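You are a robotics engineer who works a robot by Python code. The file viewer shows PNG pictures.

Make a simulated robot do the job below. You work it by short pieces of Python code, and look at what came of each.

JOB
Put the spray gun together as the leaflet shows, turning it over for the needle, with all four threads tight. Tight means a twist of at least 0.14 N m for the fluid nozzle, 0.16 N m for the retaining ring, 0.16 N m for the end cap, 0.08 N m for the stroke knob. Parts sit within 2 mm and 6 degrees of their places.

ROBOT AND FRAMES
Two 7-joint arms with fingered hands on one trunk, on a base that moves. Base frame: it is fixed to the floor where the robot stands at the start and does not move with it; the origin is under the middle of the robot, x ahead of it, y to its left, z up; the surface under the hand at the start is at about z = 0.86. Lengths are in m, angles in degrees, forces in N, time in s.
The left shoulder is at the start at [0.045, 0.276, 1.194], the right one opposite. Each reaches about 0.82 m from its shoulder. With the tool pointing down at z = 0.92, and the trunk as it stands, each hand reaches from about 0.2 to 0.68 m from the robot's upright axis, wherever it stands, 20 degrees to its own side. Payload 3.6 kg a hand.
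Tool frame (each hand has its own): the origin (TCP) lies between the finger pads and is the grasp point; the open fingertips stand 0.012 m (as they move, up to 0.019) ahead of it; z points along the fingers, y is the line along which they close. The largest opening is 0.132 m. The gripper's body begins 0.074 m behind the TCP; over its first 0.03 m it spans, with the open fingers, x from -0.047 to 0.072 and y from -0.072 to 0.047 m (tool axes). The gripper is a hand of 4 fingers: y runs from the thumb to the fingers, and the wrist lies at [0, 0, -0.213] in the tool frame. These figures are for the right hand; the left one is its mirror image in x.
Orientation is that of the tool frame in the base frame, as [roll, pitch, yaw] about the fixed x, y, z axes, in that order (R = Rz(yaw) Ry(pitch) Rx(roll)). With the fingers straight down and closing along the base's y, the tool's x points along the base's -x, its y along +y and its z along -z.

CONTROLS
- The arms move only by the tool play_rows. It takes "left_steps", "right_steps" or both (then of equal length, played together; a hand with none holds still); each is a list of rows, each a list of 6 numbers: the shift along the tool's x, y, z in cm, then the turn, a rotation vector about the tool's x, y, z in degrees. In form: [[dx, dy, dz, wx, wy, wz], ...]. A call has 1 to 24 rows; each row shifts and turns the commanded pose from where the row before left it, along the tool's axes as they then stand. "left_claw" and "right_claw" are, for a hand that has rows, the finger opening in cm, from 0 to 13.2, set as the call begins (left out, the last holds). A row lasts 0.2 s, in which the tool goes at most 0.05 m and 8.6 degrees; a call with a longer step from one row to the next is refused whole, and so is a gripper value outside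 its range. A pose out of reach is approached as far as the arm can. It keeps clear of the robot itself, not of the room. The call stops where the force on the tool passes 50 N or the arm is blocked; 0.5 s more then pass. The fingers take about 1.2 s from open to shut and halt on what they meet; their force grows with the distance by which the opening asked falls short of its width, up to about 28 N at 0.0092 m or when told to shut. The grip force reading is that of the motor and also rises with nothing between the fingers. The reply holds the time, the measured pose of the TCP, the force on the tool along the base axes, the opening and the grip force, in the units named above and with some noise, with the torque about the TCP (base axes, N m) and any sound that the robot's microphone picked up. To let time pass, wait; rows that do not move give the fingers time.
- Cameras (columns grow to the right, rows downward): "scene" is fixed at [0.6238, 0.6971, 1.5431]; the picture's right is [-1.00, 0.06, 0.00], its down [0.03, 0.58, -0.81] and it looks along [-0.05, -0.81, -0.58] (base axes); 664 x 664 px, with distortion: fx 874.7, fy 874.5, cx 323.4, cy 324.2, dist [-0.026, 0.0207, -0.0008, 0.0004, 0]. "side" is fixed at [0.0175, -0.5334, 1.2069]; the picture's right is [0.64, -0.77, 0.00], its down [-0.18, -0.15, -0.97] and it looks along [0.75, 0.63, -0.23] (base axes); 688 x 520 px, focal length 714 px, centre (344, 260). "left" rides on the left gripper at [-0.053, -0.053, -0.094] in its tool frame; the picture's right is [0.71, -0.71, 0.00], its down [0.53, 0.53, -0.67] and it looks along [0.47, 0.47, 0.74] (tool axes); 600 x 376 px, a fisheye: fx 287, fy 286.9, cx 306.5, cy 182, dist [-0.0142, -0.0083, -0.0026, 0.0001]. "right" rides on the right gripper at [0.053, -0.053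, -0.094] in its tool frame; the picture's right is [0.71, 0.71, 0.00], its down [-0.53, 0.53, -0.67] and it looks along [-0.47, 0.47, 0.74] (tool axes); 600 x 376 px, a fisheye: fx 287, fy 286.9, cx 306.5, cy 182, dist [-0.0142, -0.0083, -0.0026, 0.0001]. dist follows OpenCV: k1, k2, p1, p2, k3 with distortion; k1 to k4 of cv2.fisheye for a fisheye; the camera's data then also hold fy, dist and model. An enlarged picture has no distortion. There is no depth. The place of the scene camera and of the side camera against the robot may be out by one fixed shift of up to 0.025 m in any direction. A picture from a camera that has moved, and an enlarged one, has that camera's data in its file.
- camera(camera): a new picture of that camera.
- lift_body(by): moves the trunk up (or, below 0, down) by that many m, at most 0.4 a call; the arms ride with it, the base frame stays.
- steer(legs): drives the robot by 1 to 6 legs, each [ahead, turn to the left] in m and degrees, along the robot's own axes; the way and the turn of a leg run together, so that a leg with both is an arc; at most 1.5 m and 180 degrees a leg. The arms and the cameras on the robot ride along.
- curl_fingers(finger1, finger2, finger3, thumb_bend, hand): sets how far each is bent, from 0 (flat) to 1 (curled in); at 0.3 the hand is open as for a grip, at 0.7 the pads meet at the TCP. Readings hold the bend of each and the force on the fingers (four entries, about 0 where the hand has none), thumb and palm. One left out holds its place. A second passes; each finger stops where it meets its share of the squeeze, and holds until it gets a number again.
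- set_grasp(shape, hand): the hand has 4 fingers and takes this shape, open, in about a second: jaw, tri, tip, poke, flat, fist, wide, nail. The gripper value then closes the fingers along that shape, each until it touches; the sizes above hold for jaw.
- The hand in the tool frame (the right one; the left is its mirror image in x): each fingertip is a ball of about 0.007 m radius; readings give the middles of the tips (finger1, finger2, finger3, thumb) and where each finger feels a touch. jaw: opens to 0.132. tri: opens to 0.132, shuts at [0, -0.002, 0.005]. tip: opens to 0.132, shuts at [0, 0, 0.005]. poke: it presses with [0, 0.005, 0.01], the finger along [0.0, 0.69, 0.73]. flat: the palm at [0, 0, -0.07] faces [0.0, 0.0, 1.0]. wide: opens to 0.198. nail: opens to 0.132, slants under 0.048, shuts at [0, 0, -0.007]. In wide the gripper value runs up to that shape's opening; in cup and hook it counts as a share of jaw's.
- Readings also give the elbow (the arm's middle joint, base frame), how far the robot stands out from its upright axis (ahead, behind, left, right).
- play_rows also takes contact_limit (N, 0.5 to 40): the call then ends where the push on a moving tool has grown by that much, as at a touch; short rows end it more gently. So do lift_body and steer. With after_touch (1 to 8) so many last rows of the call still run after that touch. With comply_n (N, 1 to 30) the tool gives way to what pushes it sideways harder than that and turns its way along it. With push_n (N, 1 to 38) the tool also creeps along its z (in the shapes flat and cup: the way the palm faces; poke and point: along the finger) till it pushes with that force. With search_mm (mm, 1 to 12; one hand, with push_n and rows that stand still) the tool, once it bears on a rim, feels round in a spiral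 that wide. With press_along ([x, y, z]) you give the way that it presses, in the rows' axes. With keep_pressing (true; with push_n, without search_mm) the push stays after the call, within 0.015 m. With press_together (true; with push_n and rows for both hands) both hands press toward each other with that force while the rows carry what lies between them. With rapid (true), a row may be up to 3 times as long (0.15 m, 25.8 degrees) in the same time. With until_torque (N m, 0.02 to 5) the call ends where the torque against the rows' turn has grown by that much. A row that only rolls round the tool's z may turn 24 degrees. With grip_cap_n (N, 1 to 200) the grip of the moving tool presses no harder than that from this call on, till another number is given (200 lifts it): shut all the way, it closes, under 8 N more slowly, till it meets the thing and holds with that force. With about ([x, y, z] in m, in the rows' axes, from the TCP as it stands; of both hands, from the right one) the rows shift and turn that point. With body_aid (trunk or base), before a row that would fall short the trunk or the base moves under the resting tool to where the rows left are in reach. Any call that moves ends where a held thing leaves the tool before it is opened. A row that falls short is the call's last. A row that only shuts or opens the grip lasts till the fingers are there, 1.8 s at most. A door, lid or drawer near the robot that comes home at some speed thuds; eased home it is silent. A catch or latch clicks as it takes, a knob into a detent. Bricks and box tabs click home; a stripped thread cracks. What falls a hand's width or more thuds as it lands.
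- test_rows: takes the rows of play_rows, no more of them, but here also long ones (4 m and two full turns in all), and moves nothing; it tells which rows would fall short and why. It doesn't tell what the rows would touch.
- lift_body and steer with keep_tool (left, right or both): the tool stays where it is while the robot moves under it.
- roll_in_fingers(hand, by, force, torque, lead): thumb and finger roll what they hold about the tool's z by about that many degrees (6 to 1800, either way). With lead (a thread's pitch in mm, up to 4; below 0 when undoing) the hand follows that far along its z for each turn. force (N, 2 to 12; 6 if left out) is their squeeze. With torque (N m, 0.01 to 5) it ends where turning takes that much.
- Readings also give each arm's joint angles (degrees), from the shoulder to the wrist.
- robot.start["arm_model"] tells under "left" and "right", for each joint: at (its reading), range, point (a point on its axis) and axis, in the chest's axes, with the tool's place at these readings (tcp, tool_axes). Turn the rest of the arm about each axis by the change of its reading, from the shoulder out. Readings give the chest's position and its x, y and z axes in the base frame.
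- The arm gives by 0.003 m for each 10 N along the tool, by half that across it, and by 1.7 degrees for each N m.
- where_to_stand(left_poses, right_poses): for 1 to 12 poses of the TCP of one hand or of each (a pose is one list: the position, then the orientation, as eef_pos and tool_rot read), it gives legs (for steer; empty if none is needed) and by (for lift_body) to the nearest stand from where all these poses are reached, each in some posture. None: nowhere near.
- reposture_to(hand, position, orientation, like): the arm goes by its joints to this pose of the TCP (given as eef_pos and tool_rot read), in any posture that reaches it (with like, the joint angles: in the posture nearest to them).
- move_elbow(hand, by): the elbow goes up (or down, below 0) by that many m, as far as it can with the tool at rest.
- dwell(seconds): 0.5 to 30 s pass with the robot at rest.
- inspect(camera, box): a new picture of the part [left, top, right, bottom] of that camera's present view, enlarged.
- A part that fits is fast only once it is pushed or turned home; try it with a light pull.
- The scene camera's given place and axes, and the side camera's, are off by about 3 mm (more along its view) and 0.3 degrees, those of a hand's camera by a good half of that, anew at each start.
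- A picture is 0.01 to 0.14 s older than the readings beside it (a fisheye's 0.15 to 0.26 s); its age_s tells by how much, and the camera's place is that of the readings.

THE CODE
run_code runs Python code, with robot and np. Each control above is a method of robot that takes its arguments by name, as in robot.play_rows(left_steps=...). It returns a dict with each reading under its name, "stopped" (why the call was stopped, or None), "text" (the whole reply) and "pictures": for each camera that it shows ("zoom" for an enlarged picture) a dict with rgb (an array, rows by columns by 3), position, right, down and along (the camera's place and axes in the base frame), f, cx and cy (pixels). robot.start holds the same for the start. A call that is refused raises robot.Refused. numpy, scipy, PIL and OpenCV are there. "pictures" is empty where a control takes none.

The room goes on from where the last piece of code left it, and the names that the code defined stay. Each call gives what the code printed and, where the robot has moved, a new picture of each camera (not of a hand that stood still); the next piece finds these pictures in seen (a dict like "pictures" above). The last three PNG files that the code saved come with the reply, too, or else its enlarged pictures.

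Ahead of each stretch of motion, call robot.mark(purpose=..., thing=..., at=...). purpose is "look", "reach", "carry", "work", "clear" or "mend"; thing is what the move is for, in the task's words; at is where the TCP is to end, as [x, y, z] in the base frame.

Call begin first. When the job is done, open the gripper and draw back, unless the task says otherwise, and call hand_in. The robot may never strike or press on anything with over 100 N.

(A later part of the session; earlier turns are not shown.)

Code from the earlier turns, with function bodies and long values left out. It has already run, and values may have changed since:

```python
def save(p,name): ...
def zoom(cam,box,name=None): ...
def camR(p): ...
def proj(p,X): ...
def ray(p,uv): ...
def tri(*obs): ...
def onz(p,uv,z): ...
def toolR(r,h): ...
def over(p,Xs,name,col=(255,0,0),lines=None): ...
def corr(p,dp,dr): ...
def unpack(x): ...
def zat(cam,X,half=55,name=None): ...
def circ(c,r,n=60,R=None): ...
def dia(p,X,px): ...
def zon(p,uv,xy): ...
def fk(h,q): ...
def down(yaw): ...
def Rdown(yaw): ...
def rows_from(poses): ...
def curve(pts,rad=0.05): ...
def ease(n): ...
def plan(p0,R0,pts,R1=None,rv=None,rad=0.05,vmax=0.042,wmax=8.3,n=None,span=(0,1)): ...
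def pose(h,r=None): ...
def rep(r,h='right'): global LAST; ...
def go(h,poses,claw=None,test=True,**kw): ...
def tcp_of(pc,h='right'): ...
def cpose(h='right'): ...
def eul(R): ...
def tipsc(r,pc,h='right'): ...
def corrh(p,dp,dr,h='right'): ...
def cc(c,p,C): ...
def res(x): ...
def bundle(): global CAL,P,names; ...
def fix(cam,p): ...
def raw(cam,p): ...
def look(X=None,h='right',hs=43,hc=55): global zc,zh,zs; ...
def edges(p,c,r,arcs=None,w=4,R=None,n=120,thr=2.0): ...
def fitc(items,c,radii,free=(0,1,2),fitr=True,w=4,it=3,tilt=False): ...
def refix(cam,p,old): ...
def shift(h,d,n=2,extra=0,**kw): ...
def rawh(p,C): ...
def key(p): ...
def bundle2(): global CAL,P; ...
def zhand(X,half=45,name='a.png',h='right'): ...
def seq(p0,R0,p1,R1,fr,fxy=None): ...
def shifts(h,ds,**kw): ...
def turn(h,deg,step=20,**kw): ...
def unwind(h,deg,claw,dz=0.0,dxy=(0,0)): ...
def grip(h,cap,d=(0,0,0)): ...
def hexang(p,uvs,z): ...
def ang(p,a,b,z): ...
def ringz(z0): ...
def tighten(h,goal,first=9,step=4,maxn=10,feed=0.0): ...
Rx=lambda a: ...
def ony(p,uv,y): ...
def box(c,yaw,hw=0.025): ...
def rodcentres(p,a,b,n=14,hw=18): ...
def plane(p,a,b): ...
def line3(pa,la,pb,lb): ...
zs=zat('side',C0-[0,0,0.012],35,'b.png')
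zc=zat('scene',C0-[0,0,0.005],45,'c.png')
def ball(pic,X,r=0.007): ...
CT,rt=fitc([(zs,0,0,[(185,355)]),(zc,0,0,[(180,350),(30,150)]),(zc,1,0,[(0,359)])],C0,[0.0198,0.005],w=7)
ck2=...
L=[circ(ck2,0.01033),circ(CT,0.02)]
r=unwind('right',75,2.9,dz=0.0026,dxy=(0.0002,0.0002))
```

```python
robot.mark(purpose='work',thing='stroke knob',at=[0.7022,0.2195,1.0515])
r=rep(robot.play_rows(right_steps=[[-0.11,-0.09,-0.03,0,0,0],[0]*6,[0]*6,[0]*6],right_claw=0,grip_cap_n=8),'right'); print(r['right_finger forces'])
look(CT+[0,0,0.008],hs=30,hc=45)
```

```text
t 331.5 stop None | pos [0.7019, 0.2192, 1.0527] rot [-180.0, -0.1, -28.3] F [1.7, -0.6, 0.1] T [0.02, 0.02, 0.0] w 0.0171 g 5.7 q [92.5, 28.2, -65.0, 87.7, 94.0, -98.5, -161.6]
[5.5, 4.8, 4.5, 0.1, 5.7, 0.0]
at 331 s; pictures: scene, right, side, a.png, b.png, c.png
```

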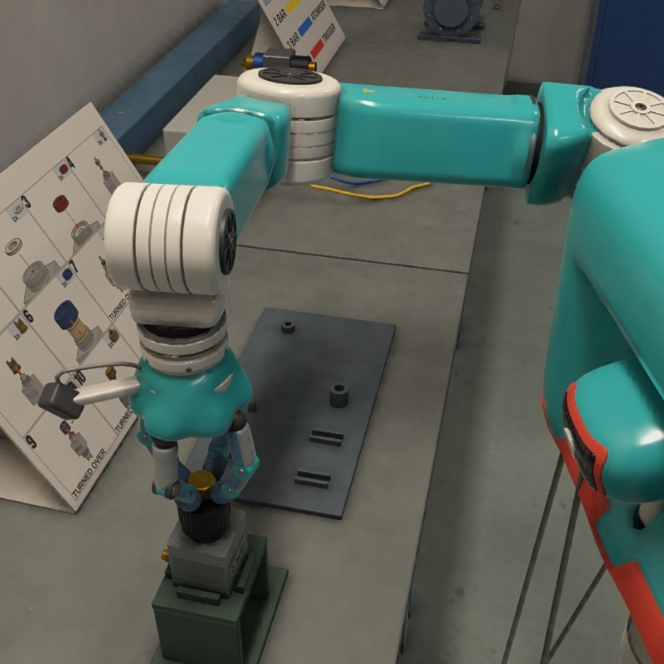

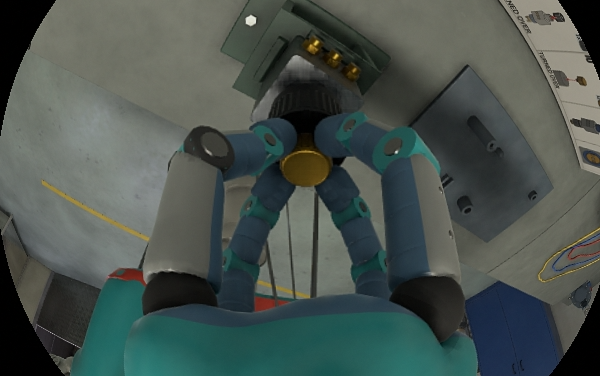

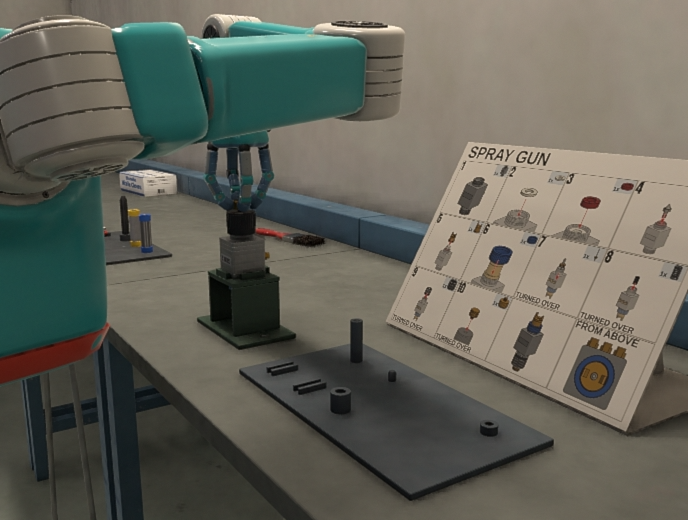

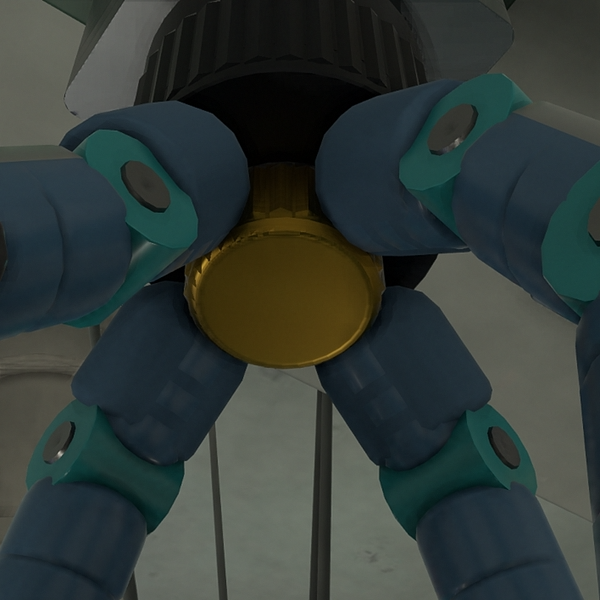

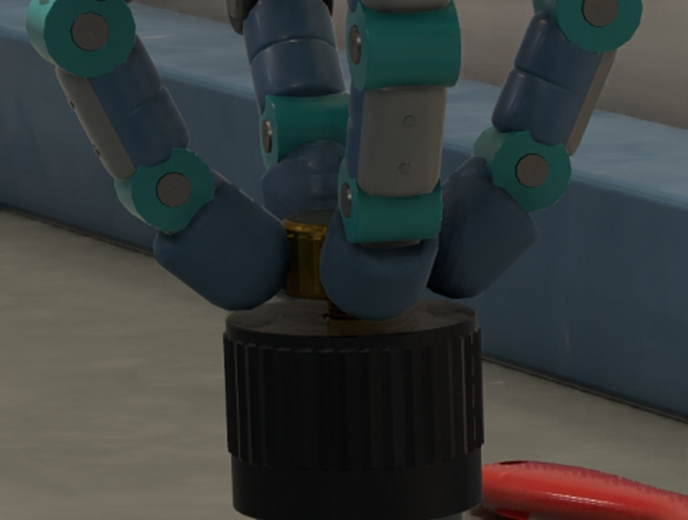

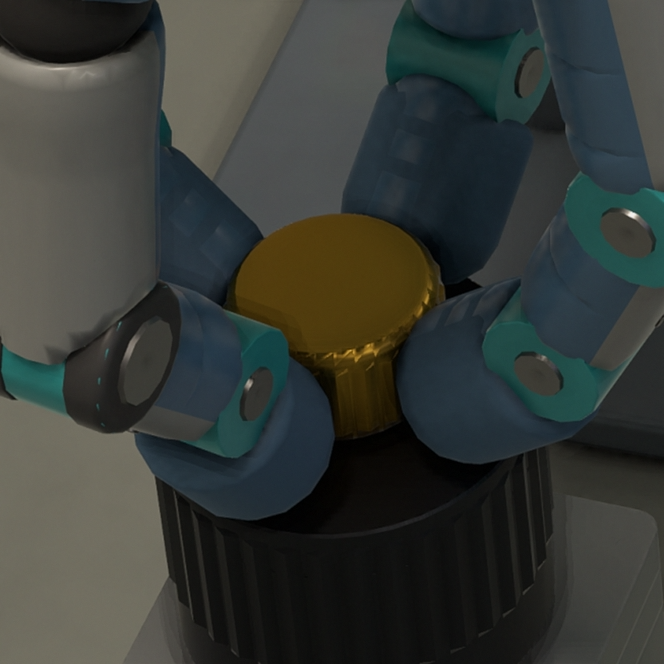

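```python
r=turn('right',328,22,push_n=2,until_torque=0.10); print(r['right_finger forces'])
look(CT+[0,0,0.008],hs=30,hc=45)
```

```text
t 335.2 stop None | pos [0.7021, 0.2212, 1.0514] rot [179.8, 0.3, 3.8] F [1.2, 2.8, 2.5] T [0.04, -0.01, 0.03] w 0.0179 g 7.2 q [93.0, 28.4, -66.1, 87.6, 94.8, -97.7, 166.2]
[8.3, 6.6, 7.3, 0.1, 8.3, 0.1]
at 335 s; pictures: scene, right, side, a.png, b.png, c.png
```

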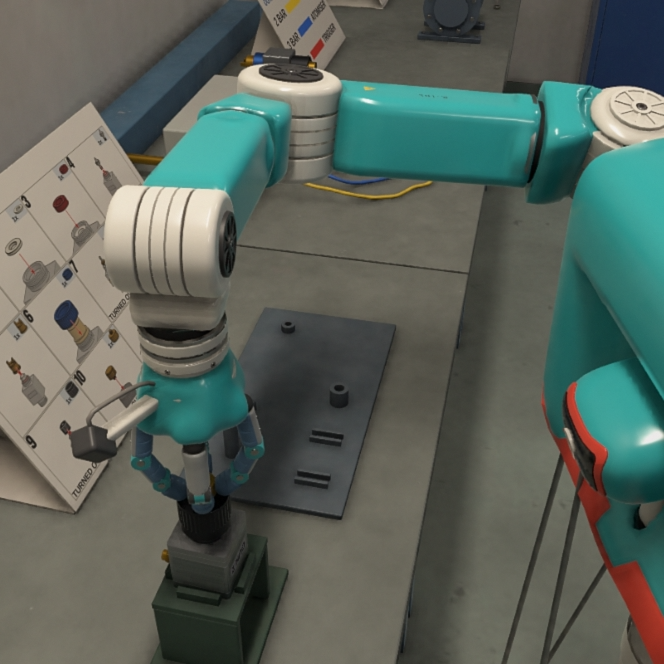

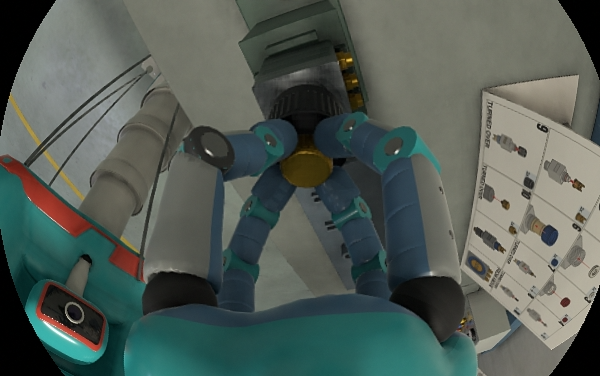

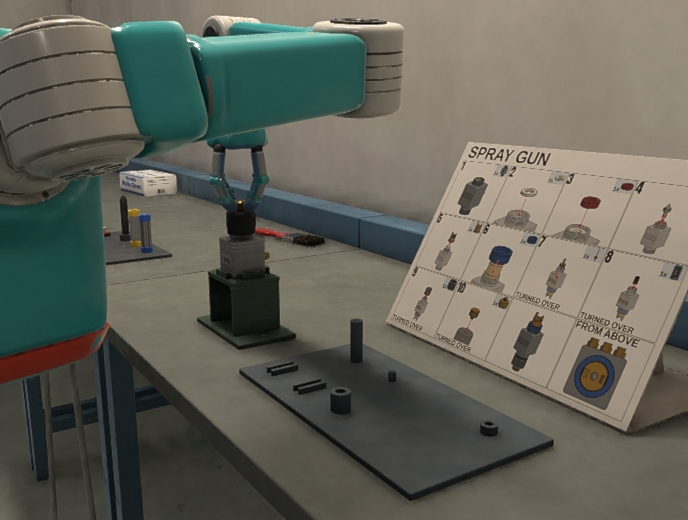

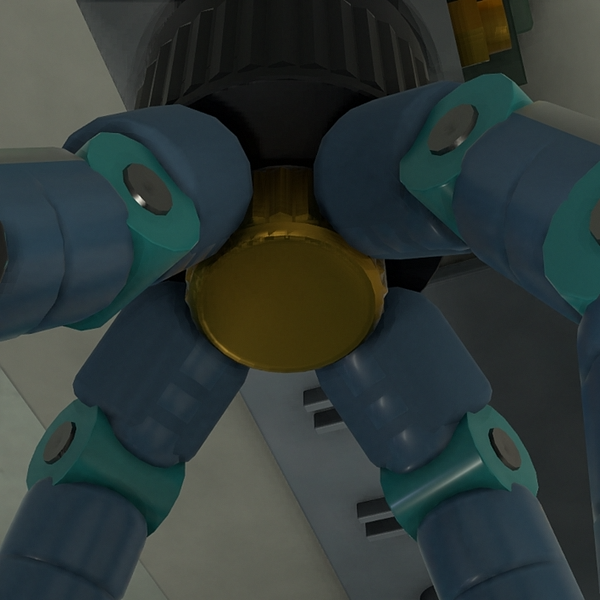

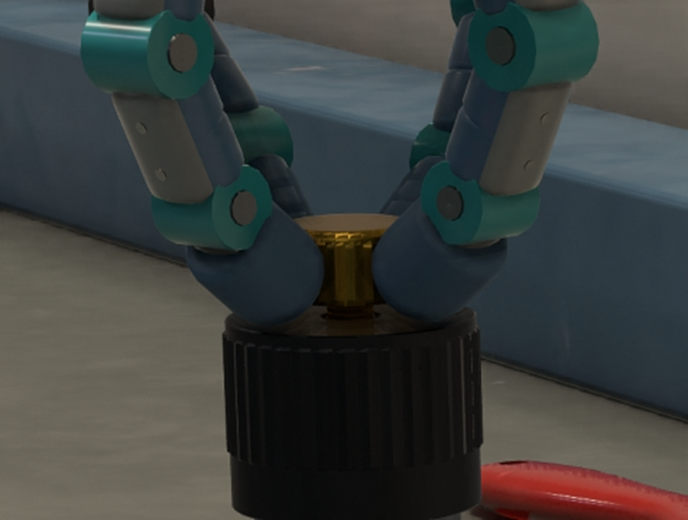

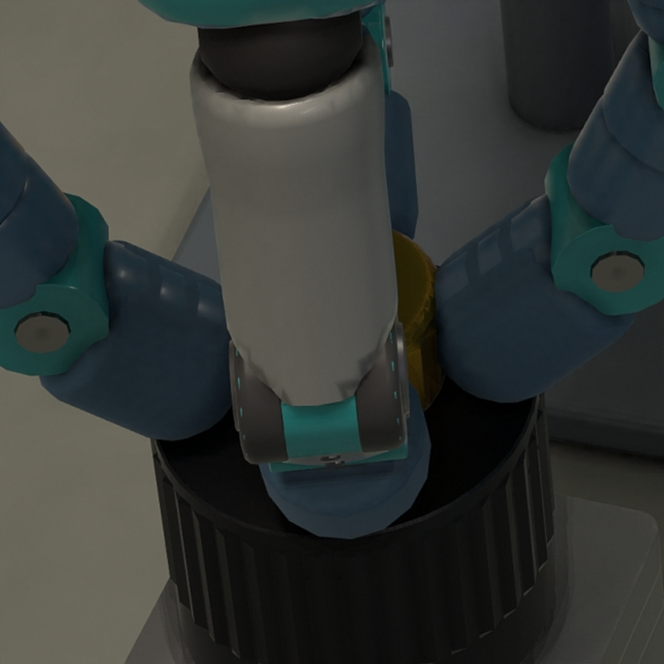

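```python
def unwind2(deg,claw,dz,dxy=(0,0)):
    _,R=pose('right'); n=int(np.ceil(abs(deg)/23.9)); d=R.T@np.array([dxy[0],dxy[1],0])*100
    rows=[[0,0,-dz*50,0,0,0],[float(d[0]),float(d[1]),-dz*50,0,0,0]]+[[0,0,0,0,0,-deg/n]]*n
    return rep(robot.play_rows(right_steps=rows,right_claw=claw),'right')
def feed(deg,step=22,pitch=0.001,**kw):
    n=int(np.ceil(abs(deg)/step))
    r=rep(robot.play_rows(right_steps=[[0,0,pitch*100*deg/360/n,0,0,deg/n]]*n,**kw),'right'); t=r['text'].split('clock')[0].strip()
    if t: print(t)
    return r
r=unwind2(328,3.0,0.0018,(0.0003,0.0003))
look(CT+[0,0,0.008],hs=30,hc=45)
```

```text
t 339.7 stop None | pos [0.7013, 0.2211, 1.0517] rot [179.7, 0.0, -27.9] F [0.5, 0.1, 1.0] T [0.0, -0.02, 0.01] w 0.0297 g 0.1 q [89.8, 26.5, -61.1, 87.4, 91.0, -102.0, -161.8]
at 340 s; pictures: scene, right, side, a.png, b.png, c.png
```

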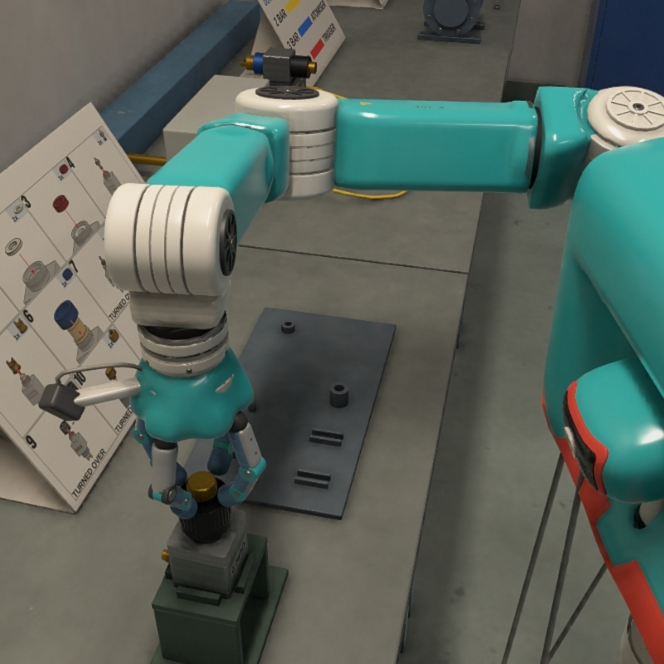

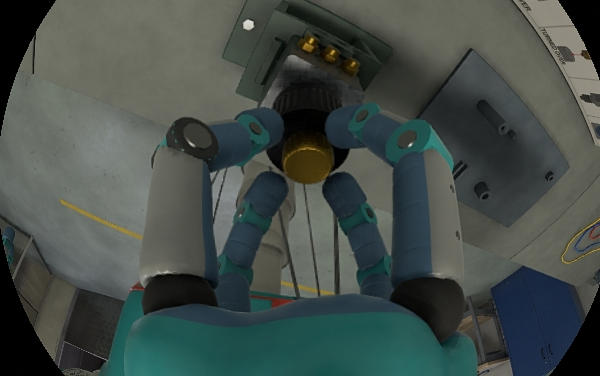

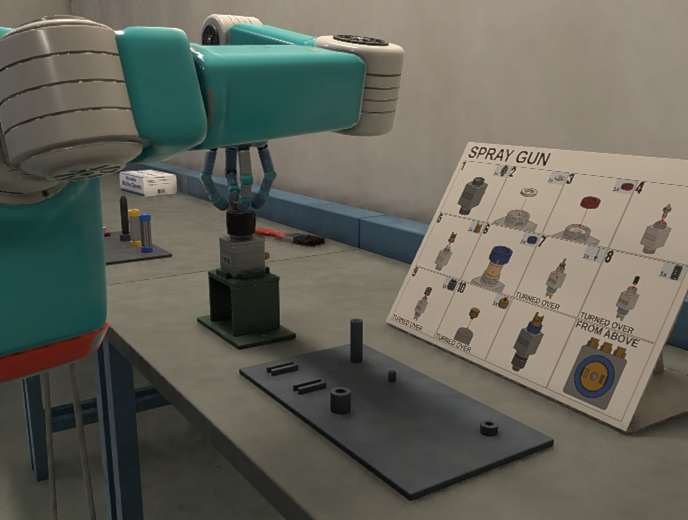

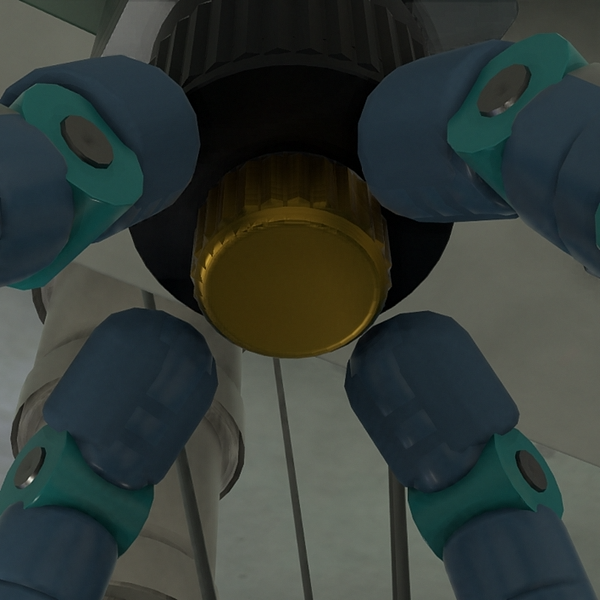

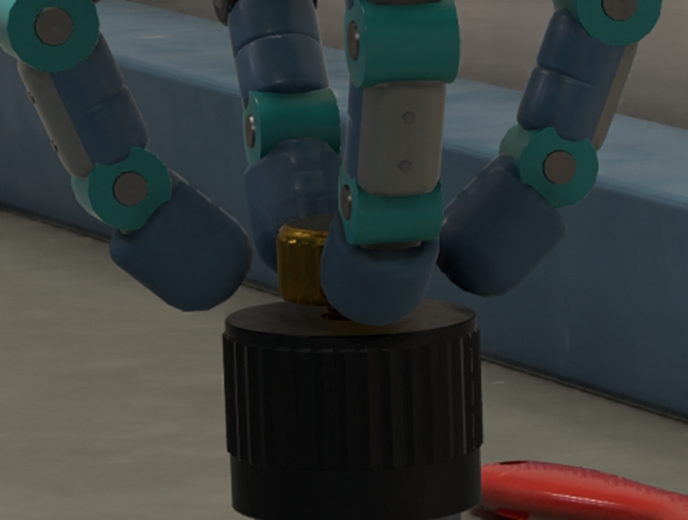

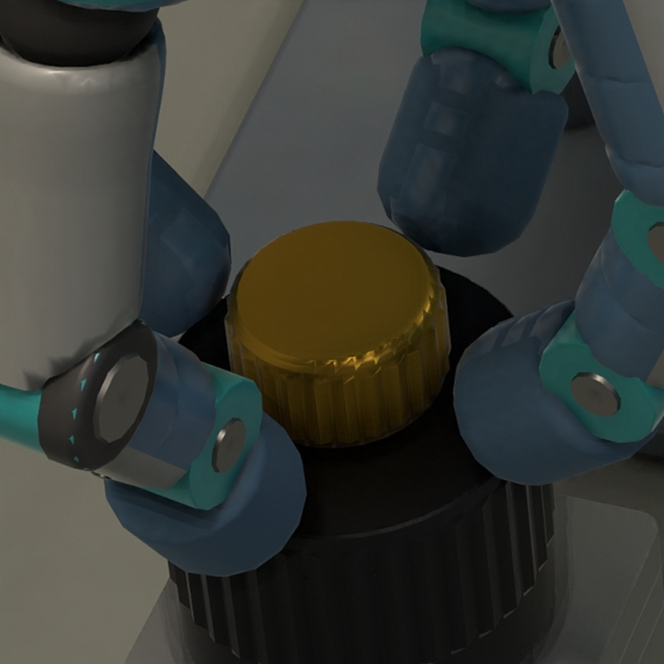

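```python
r=rep(robot.play_rows(right_steps=[[0.05,0.05,0,0,0,0],[0]*6,[0]*6,[0]*6],right_claw=0,grip_cap_n=8),'right'); print(r['right_finger forces'])
r=feed(328,22,until_torque=0.10); print(r['right_finger forces'])
look(CT+[0,0,0.008],hs=30,hc=45)
```

```text
t 341.4 stop None | pos [0.7019, 0.221, 1.0509] rot [179.8, 0.0, -28.2] F [0.6, 0.9, -0.1] T [0.01, -0.03, 0.03] w 0.016 g 8.2 q [89.7, 26.6, -61.1, 87.4, 90.8, -101.9, -161.7]
[7.1, 6.8, 6.6, 0.0, 7.8, 0.1]
t 344.9 stop None | pos [0.702, 0.2192, 1.05] rot [180.0, -0.3, 3.9] F [-0.4, 1.4, 0.4] T [0.02, 0.0, 0.04] w 0.0159 g 8.3 q [92.2, 28.3, -65.1, 88.0, 93.7, -98.3, 166.4]
[7.3, 7.1, 7.3, 0.0, 8.5, 0.1]
at 345 s; pictures: scene, right, side, a.png, b.png, c.png
```

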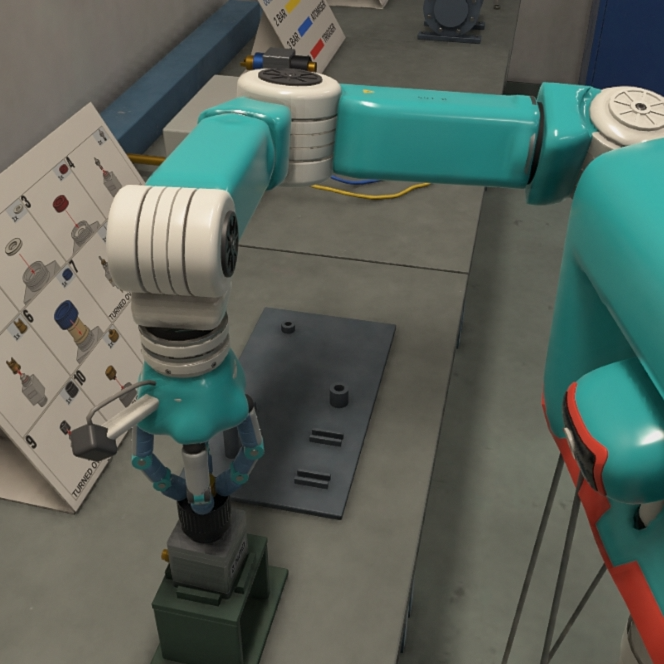

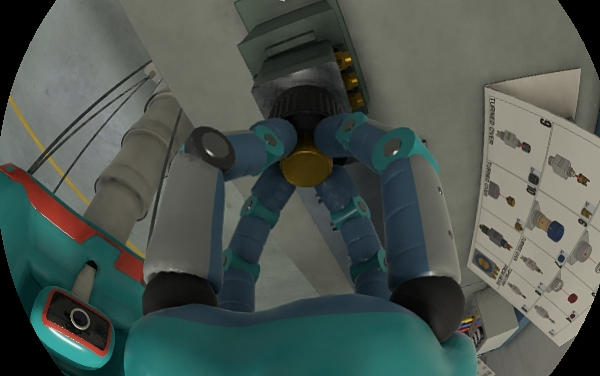

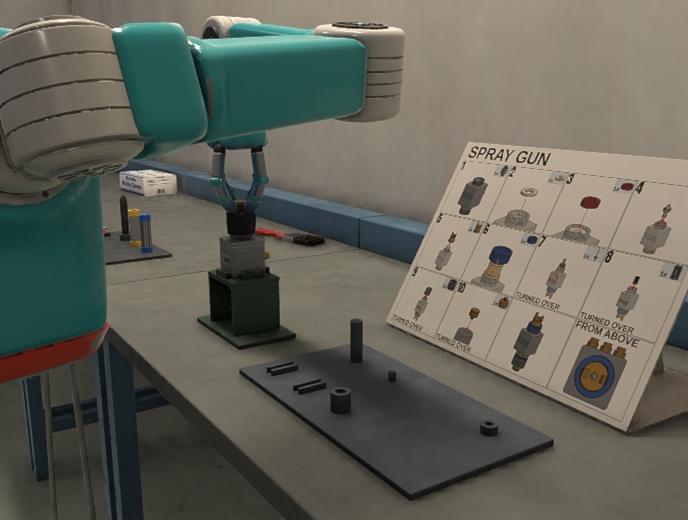

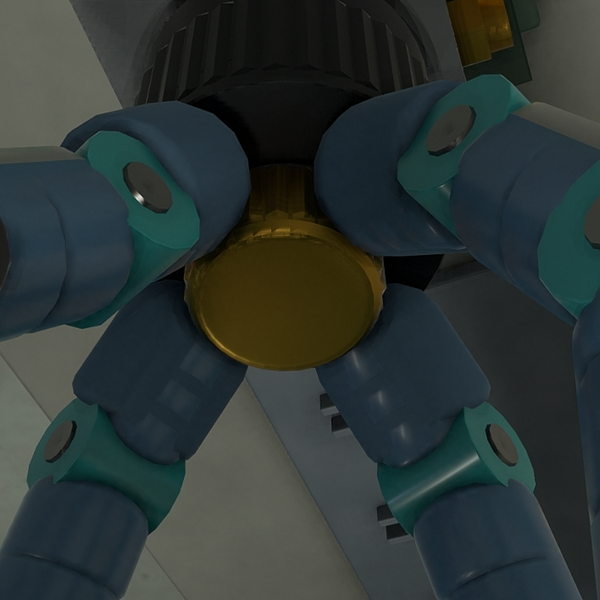

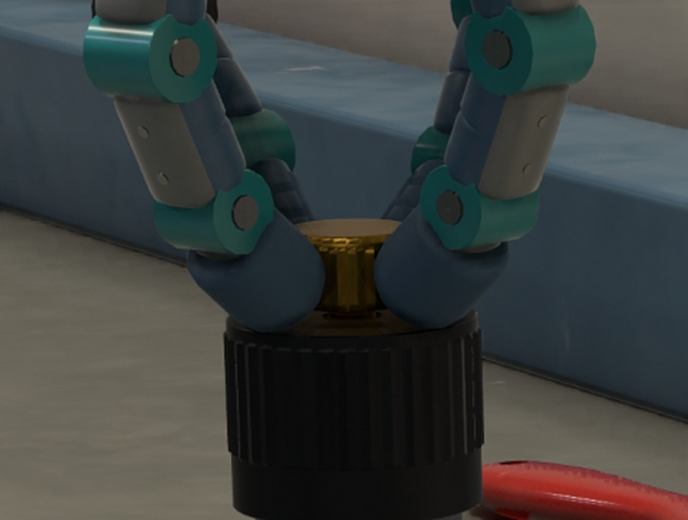

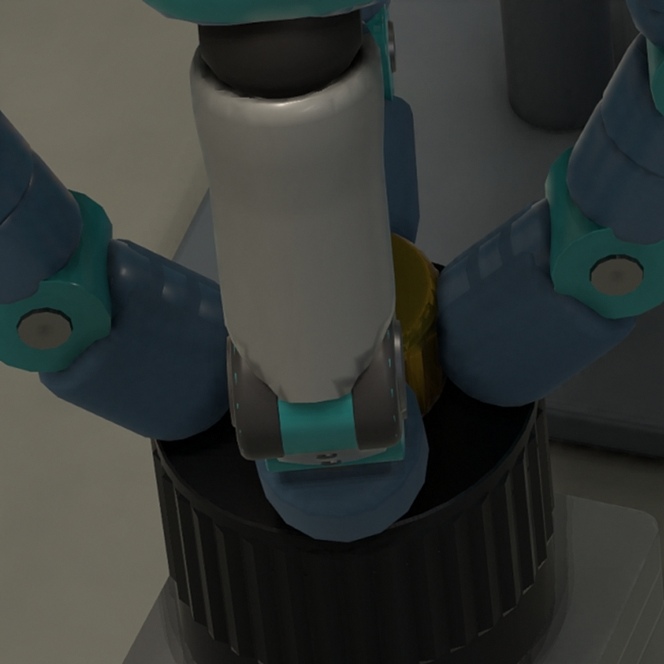

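```python
r=unwind2(328,3.0,0.0018,(0.0,0.0))
look(CT+[0,0,0.008],hs=30,hc=45)
```

```text
t 349.3 stop None | pos [0.7019, 0.22, 1.0514] rot [179.9, 0.2, -28.2] F [0.0, -0.1, 0.1] T [0.02, -0.03, -0.02] w 0.028 g 0.0 q [89.3, 26.5, -60.9, 87.5, 90.5, -102.1, -161.8]
at 349 s; pictures: scene, right, side, a.png, b.png, c.png
```

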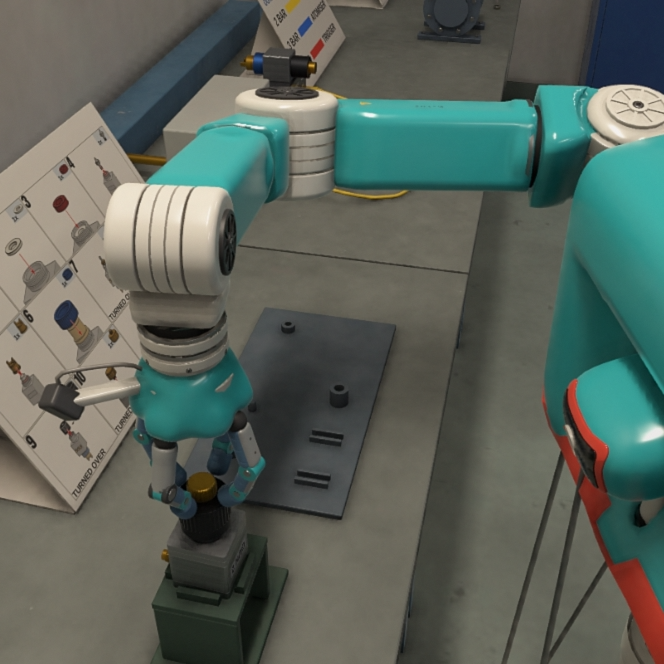

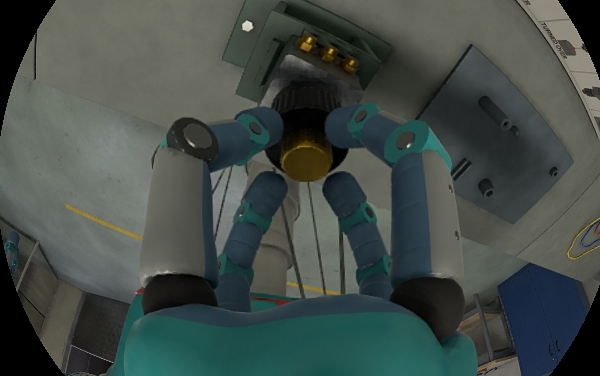

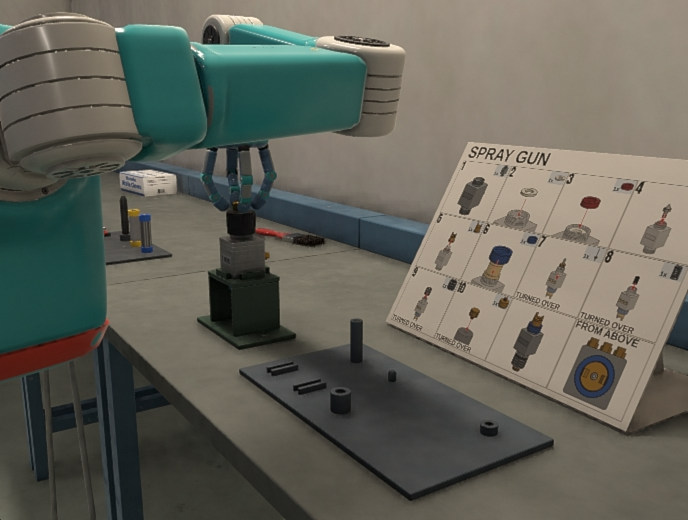

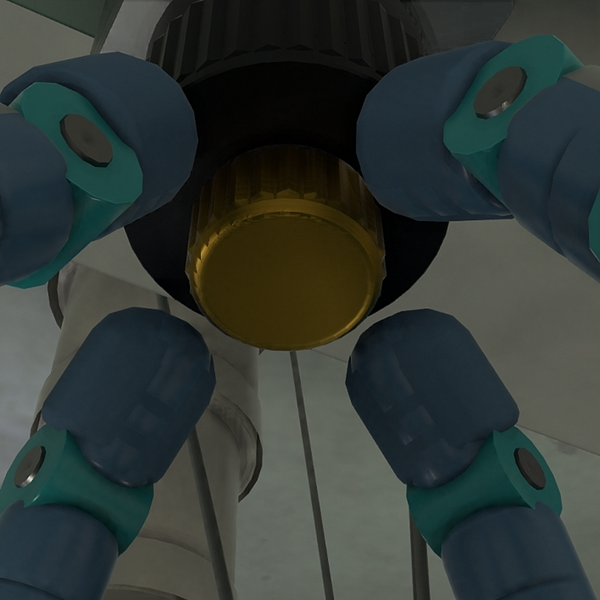

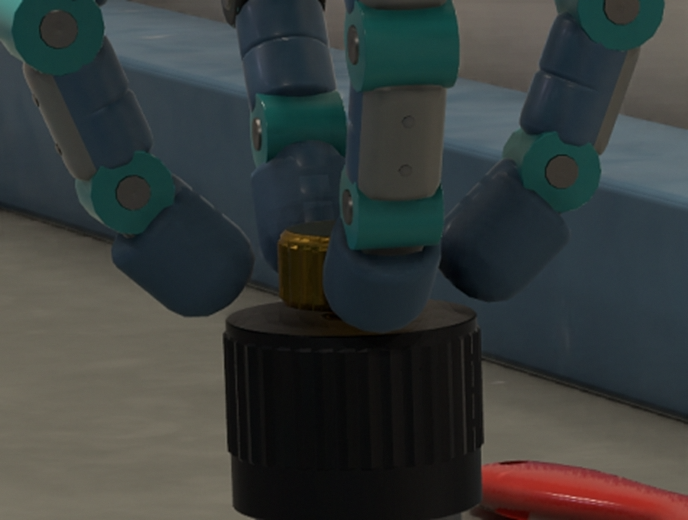

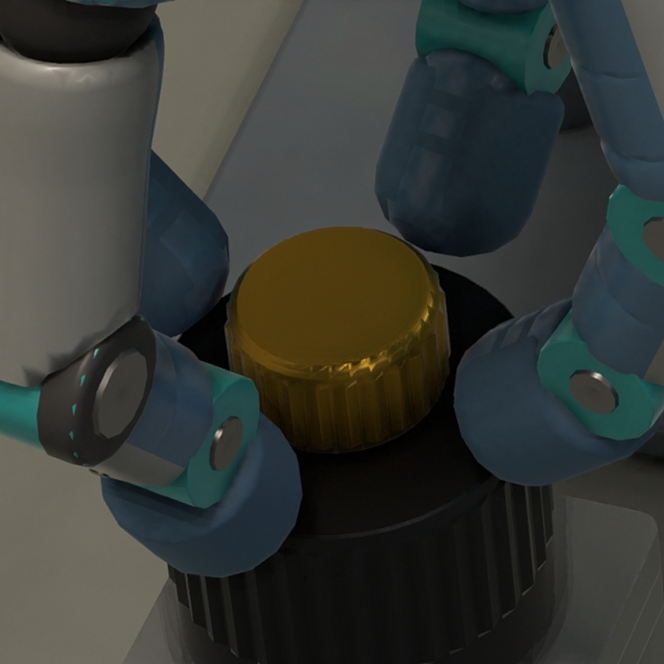

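```python
r=rep(robot.play_rows(right_steps=[[0.03,0.02,-0.09,0,0,0],[0]*6,[0]*6,[0]*6],right_claw=0,grip_cap_n=7),'right'); print(r['right_finger forces'])
r=feed(328,18,pitch=0.0009,until_torque=0.09); print(r['right_finger forces'])
look(CT+[0,0,0.008],hs=30,hc=45)
```

```text
t 350.9 stop None | pos [0.7024, 0.2199, 1.0513] rot [179.8, 0.2, -28.4] F [1.1, 0.5, 0.2] T [0.03, 0.0, -0.03] w 0.0154 g 4.7 q [89.3, 26.7, -60.8, 87.6, 90.6, -102.1, -161.5]
[5.3, 4.6, 4.3, 0.0, 6.3, 0.0]
t 355.7 stop None | pos [0.7009, 0.2196, 1.0518] rot [180.0, 0.0, 3.9] F [-0.5, -0.4, -0.4] T [0.0, 0.01, 0.01] w 0.0153 g 4.9 q [100.8, 31.2, -77.1, 87.9, 103.0, -88.8, 164.7]
[4.9, 4.6, 4.1, 0.0, 4.9, 0.1]
at 356 s; pictures: scene, right, side, a.png, b.png, c.png
```

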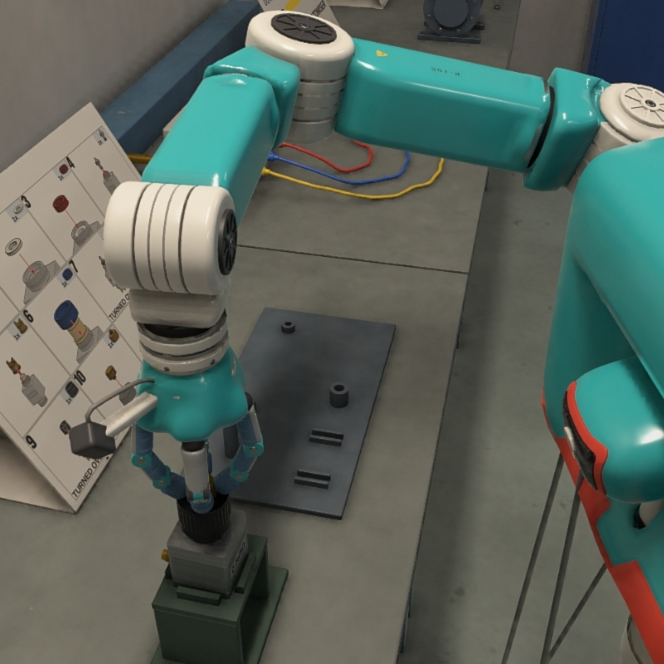

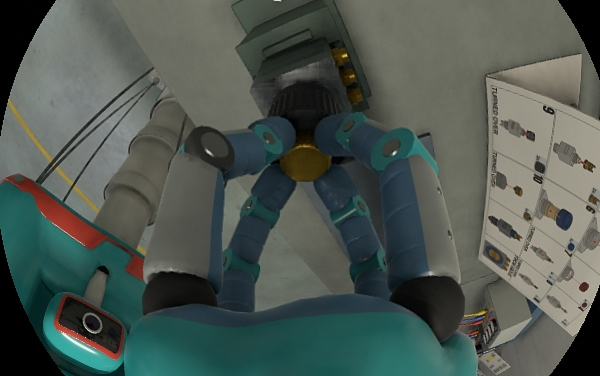

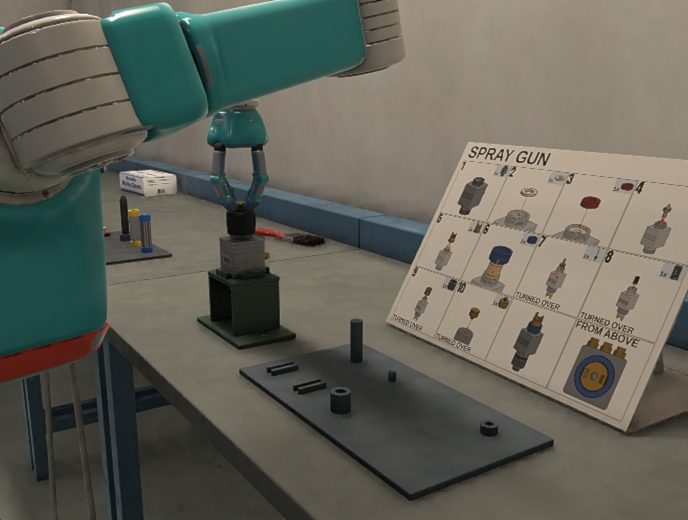

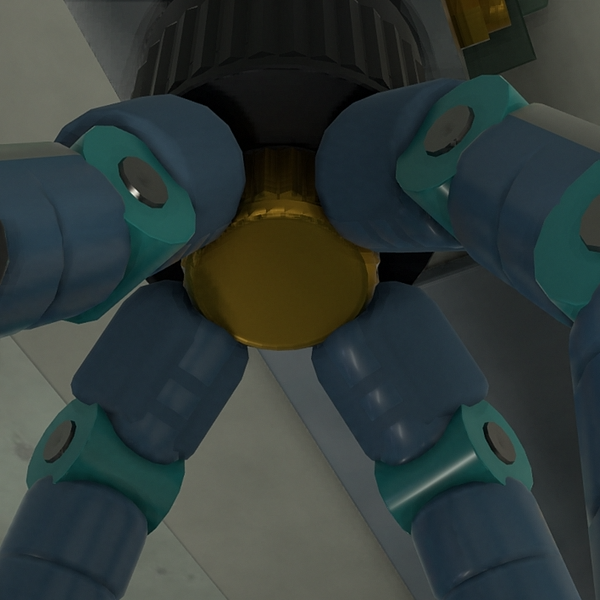

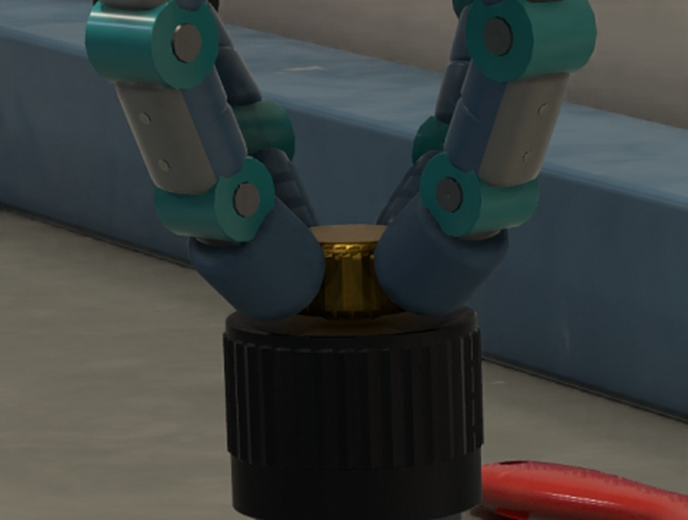

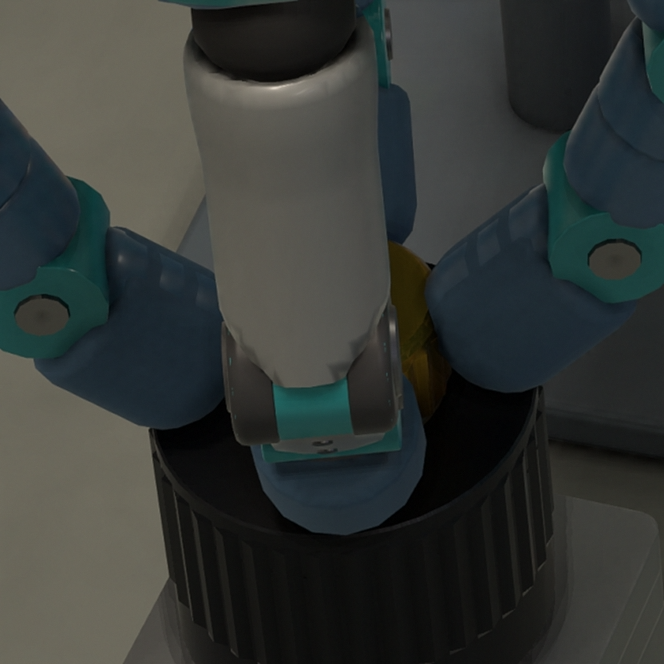

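```python
r=unwind2(326,3.0,0.0,(0.0005,0.0))
look(CT+[0,0,0.008],hs=30,hc=45)
```

```text
t 361.1 stop None | pos [0.7035, 0.2196, 1.0525] rot [179.8, -0.2, -30.3] F [0.3, 1.0, 0.3] T [0.01, 0.02, 0.0] w 0.0284 g 0.0 q [91.4, 27.7, -64.0, 87.5, 92.8, -99.5, -159.9]
at 361 s; pictures: scene, right, side, a.png, b.png, c.png
```

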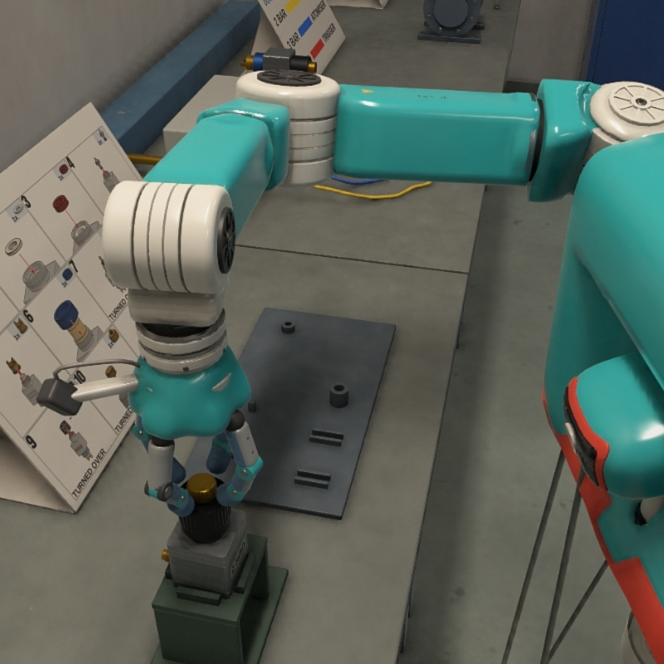

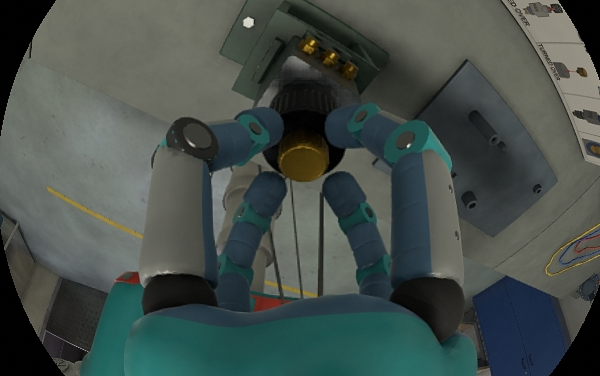

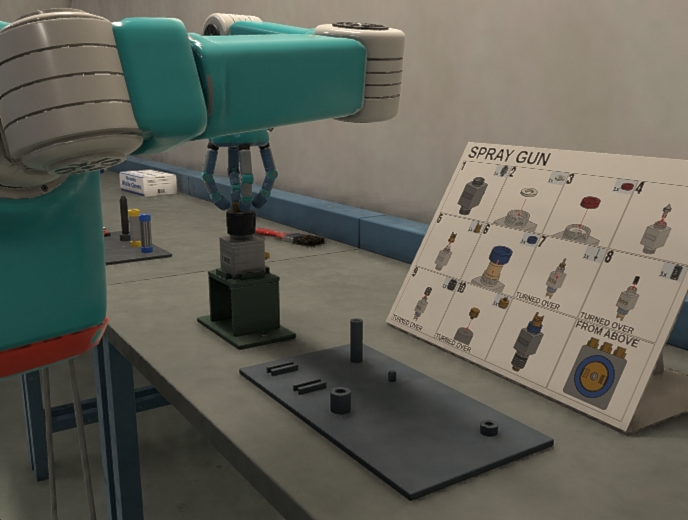

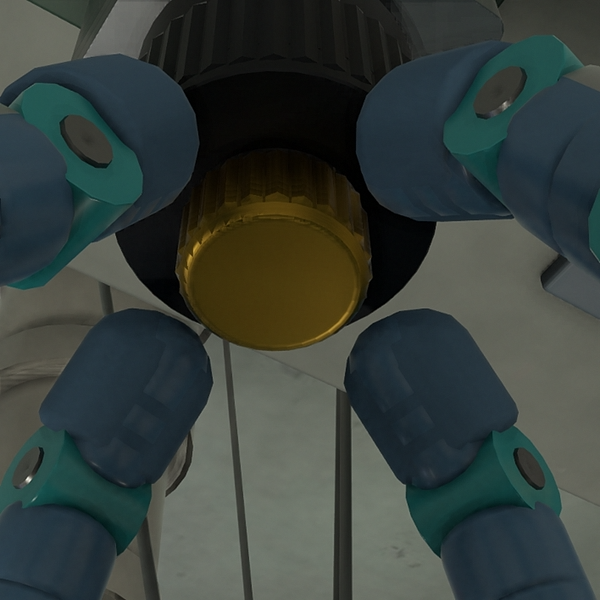

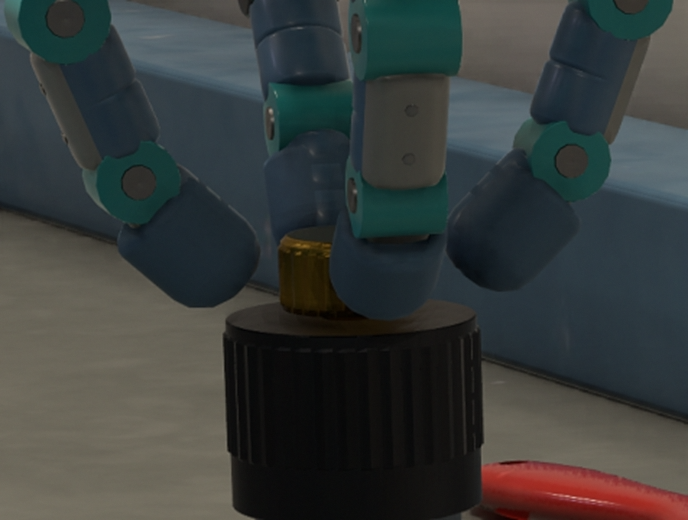

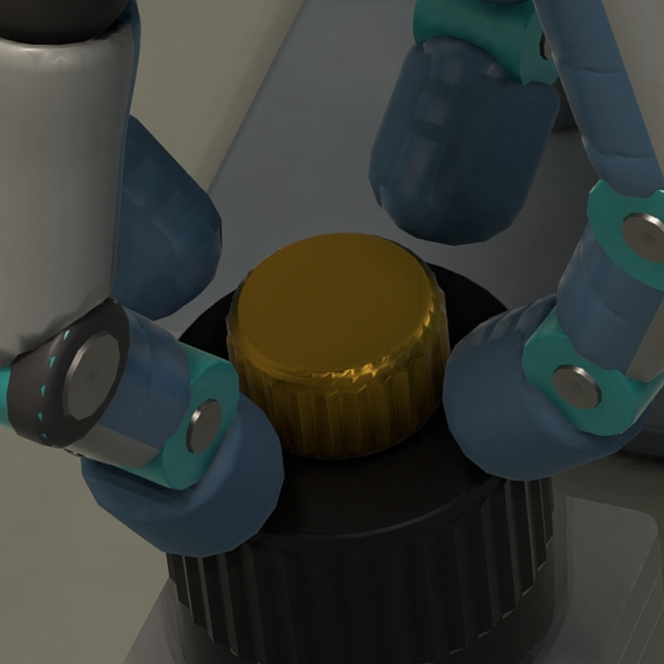

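```python
r=rep(robot.play_rows(right_steps=[[-0.13,0.01,0.13,0,0,0],[0]*6,[0]*6,[0]*6],right_claw=0,grip_cap_n=7),'right'); print(r['right_finger forces'])
r=feed(324,13.6,pitch=0.0009,until_torque=0.08); print(r['right_finger forces'])
look(CT+[0,0,0.008],hs=30,hc=45)
```

```text
t 362.3 stop None | pos [0.7018, 0.2199, 1.051] rot [179.8, -0.1, -30.3] F [0.5, 0.1, 0.3] T [0.05, -0.01, 0.03] w 0.0181 g 5.1 q [91.6, 27.7, -63.9, 87.6, 93.0, -99.6, -159.7]
[5.4, 4.5, 4.8, 0.0, 5.1, 0.0]
t 368.1 stop None | pos [0.7013, 0.22, 1.0506] rot [-180.0, -0.1, 6.3] F [0.9, -0.3, -1.4] T [0.0, -0.03, 0.01] w 0.0176 g 7.1 q [99.7, 31.0, -75.6, 88.1, 101.9, -89.8, 162.8]
[6.8, 5.8, 5.9, 0.0, 5.8, 0.0]
at 368 s; pictures: scene, right, side, a.png, b.png, c.png
```

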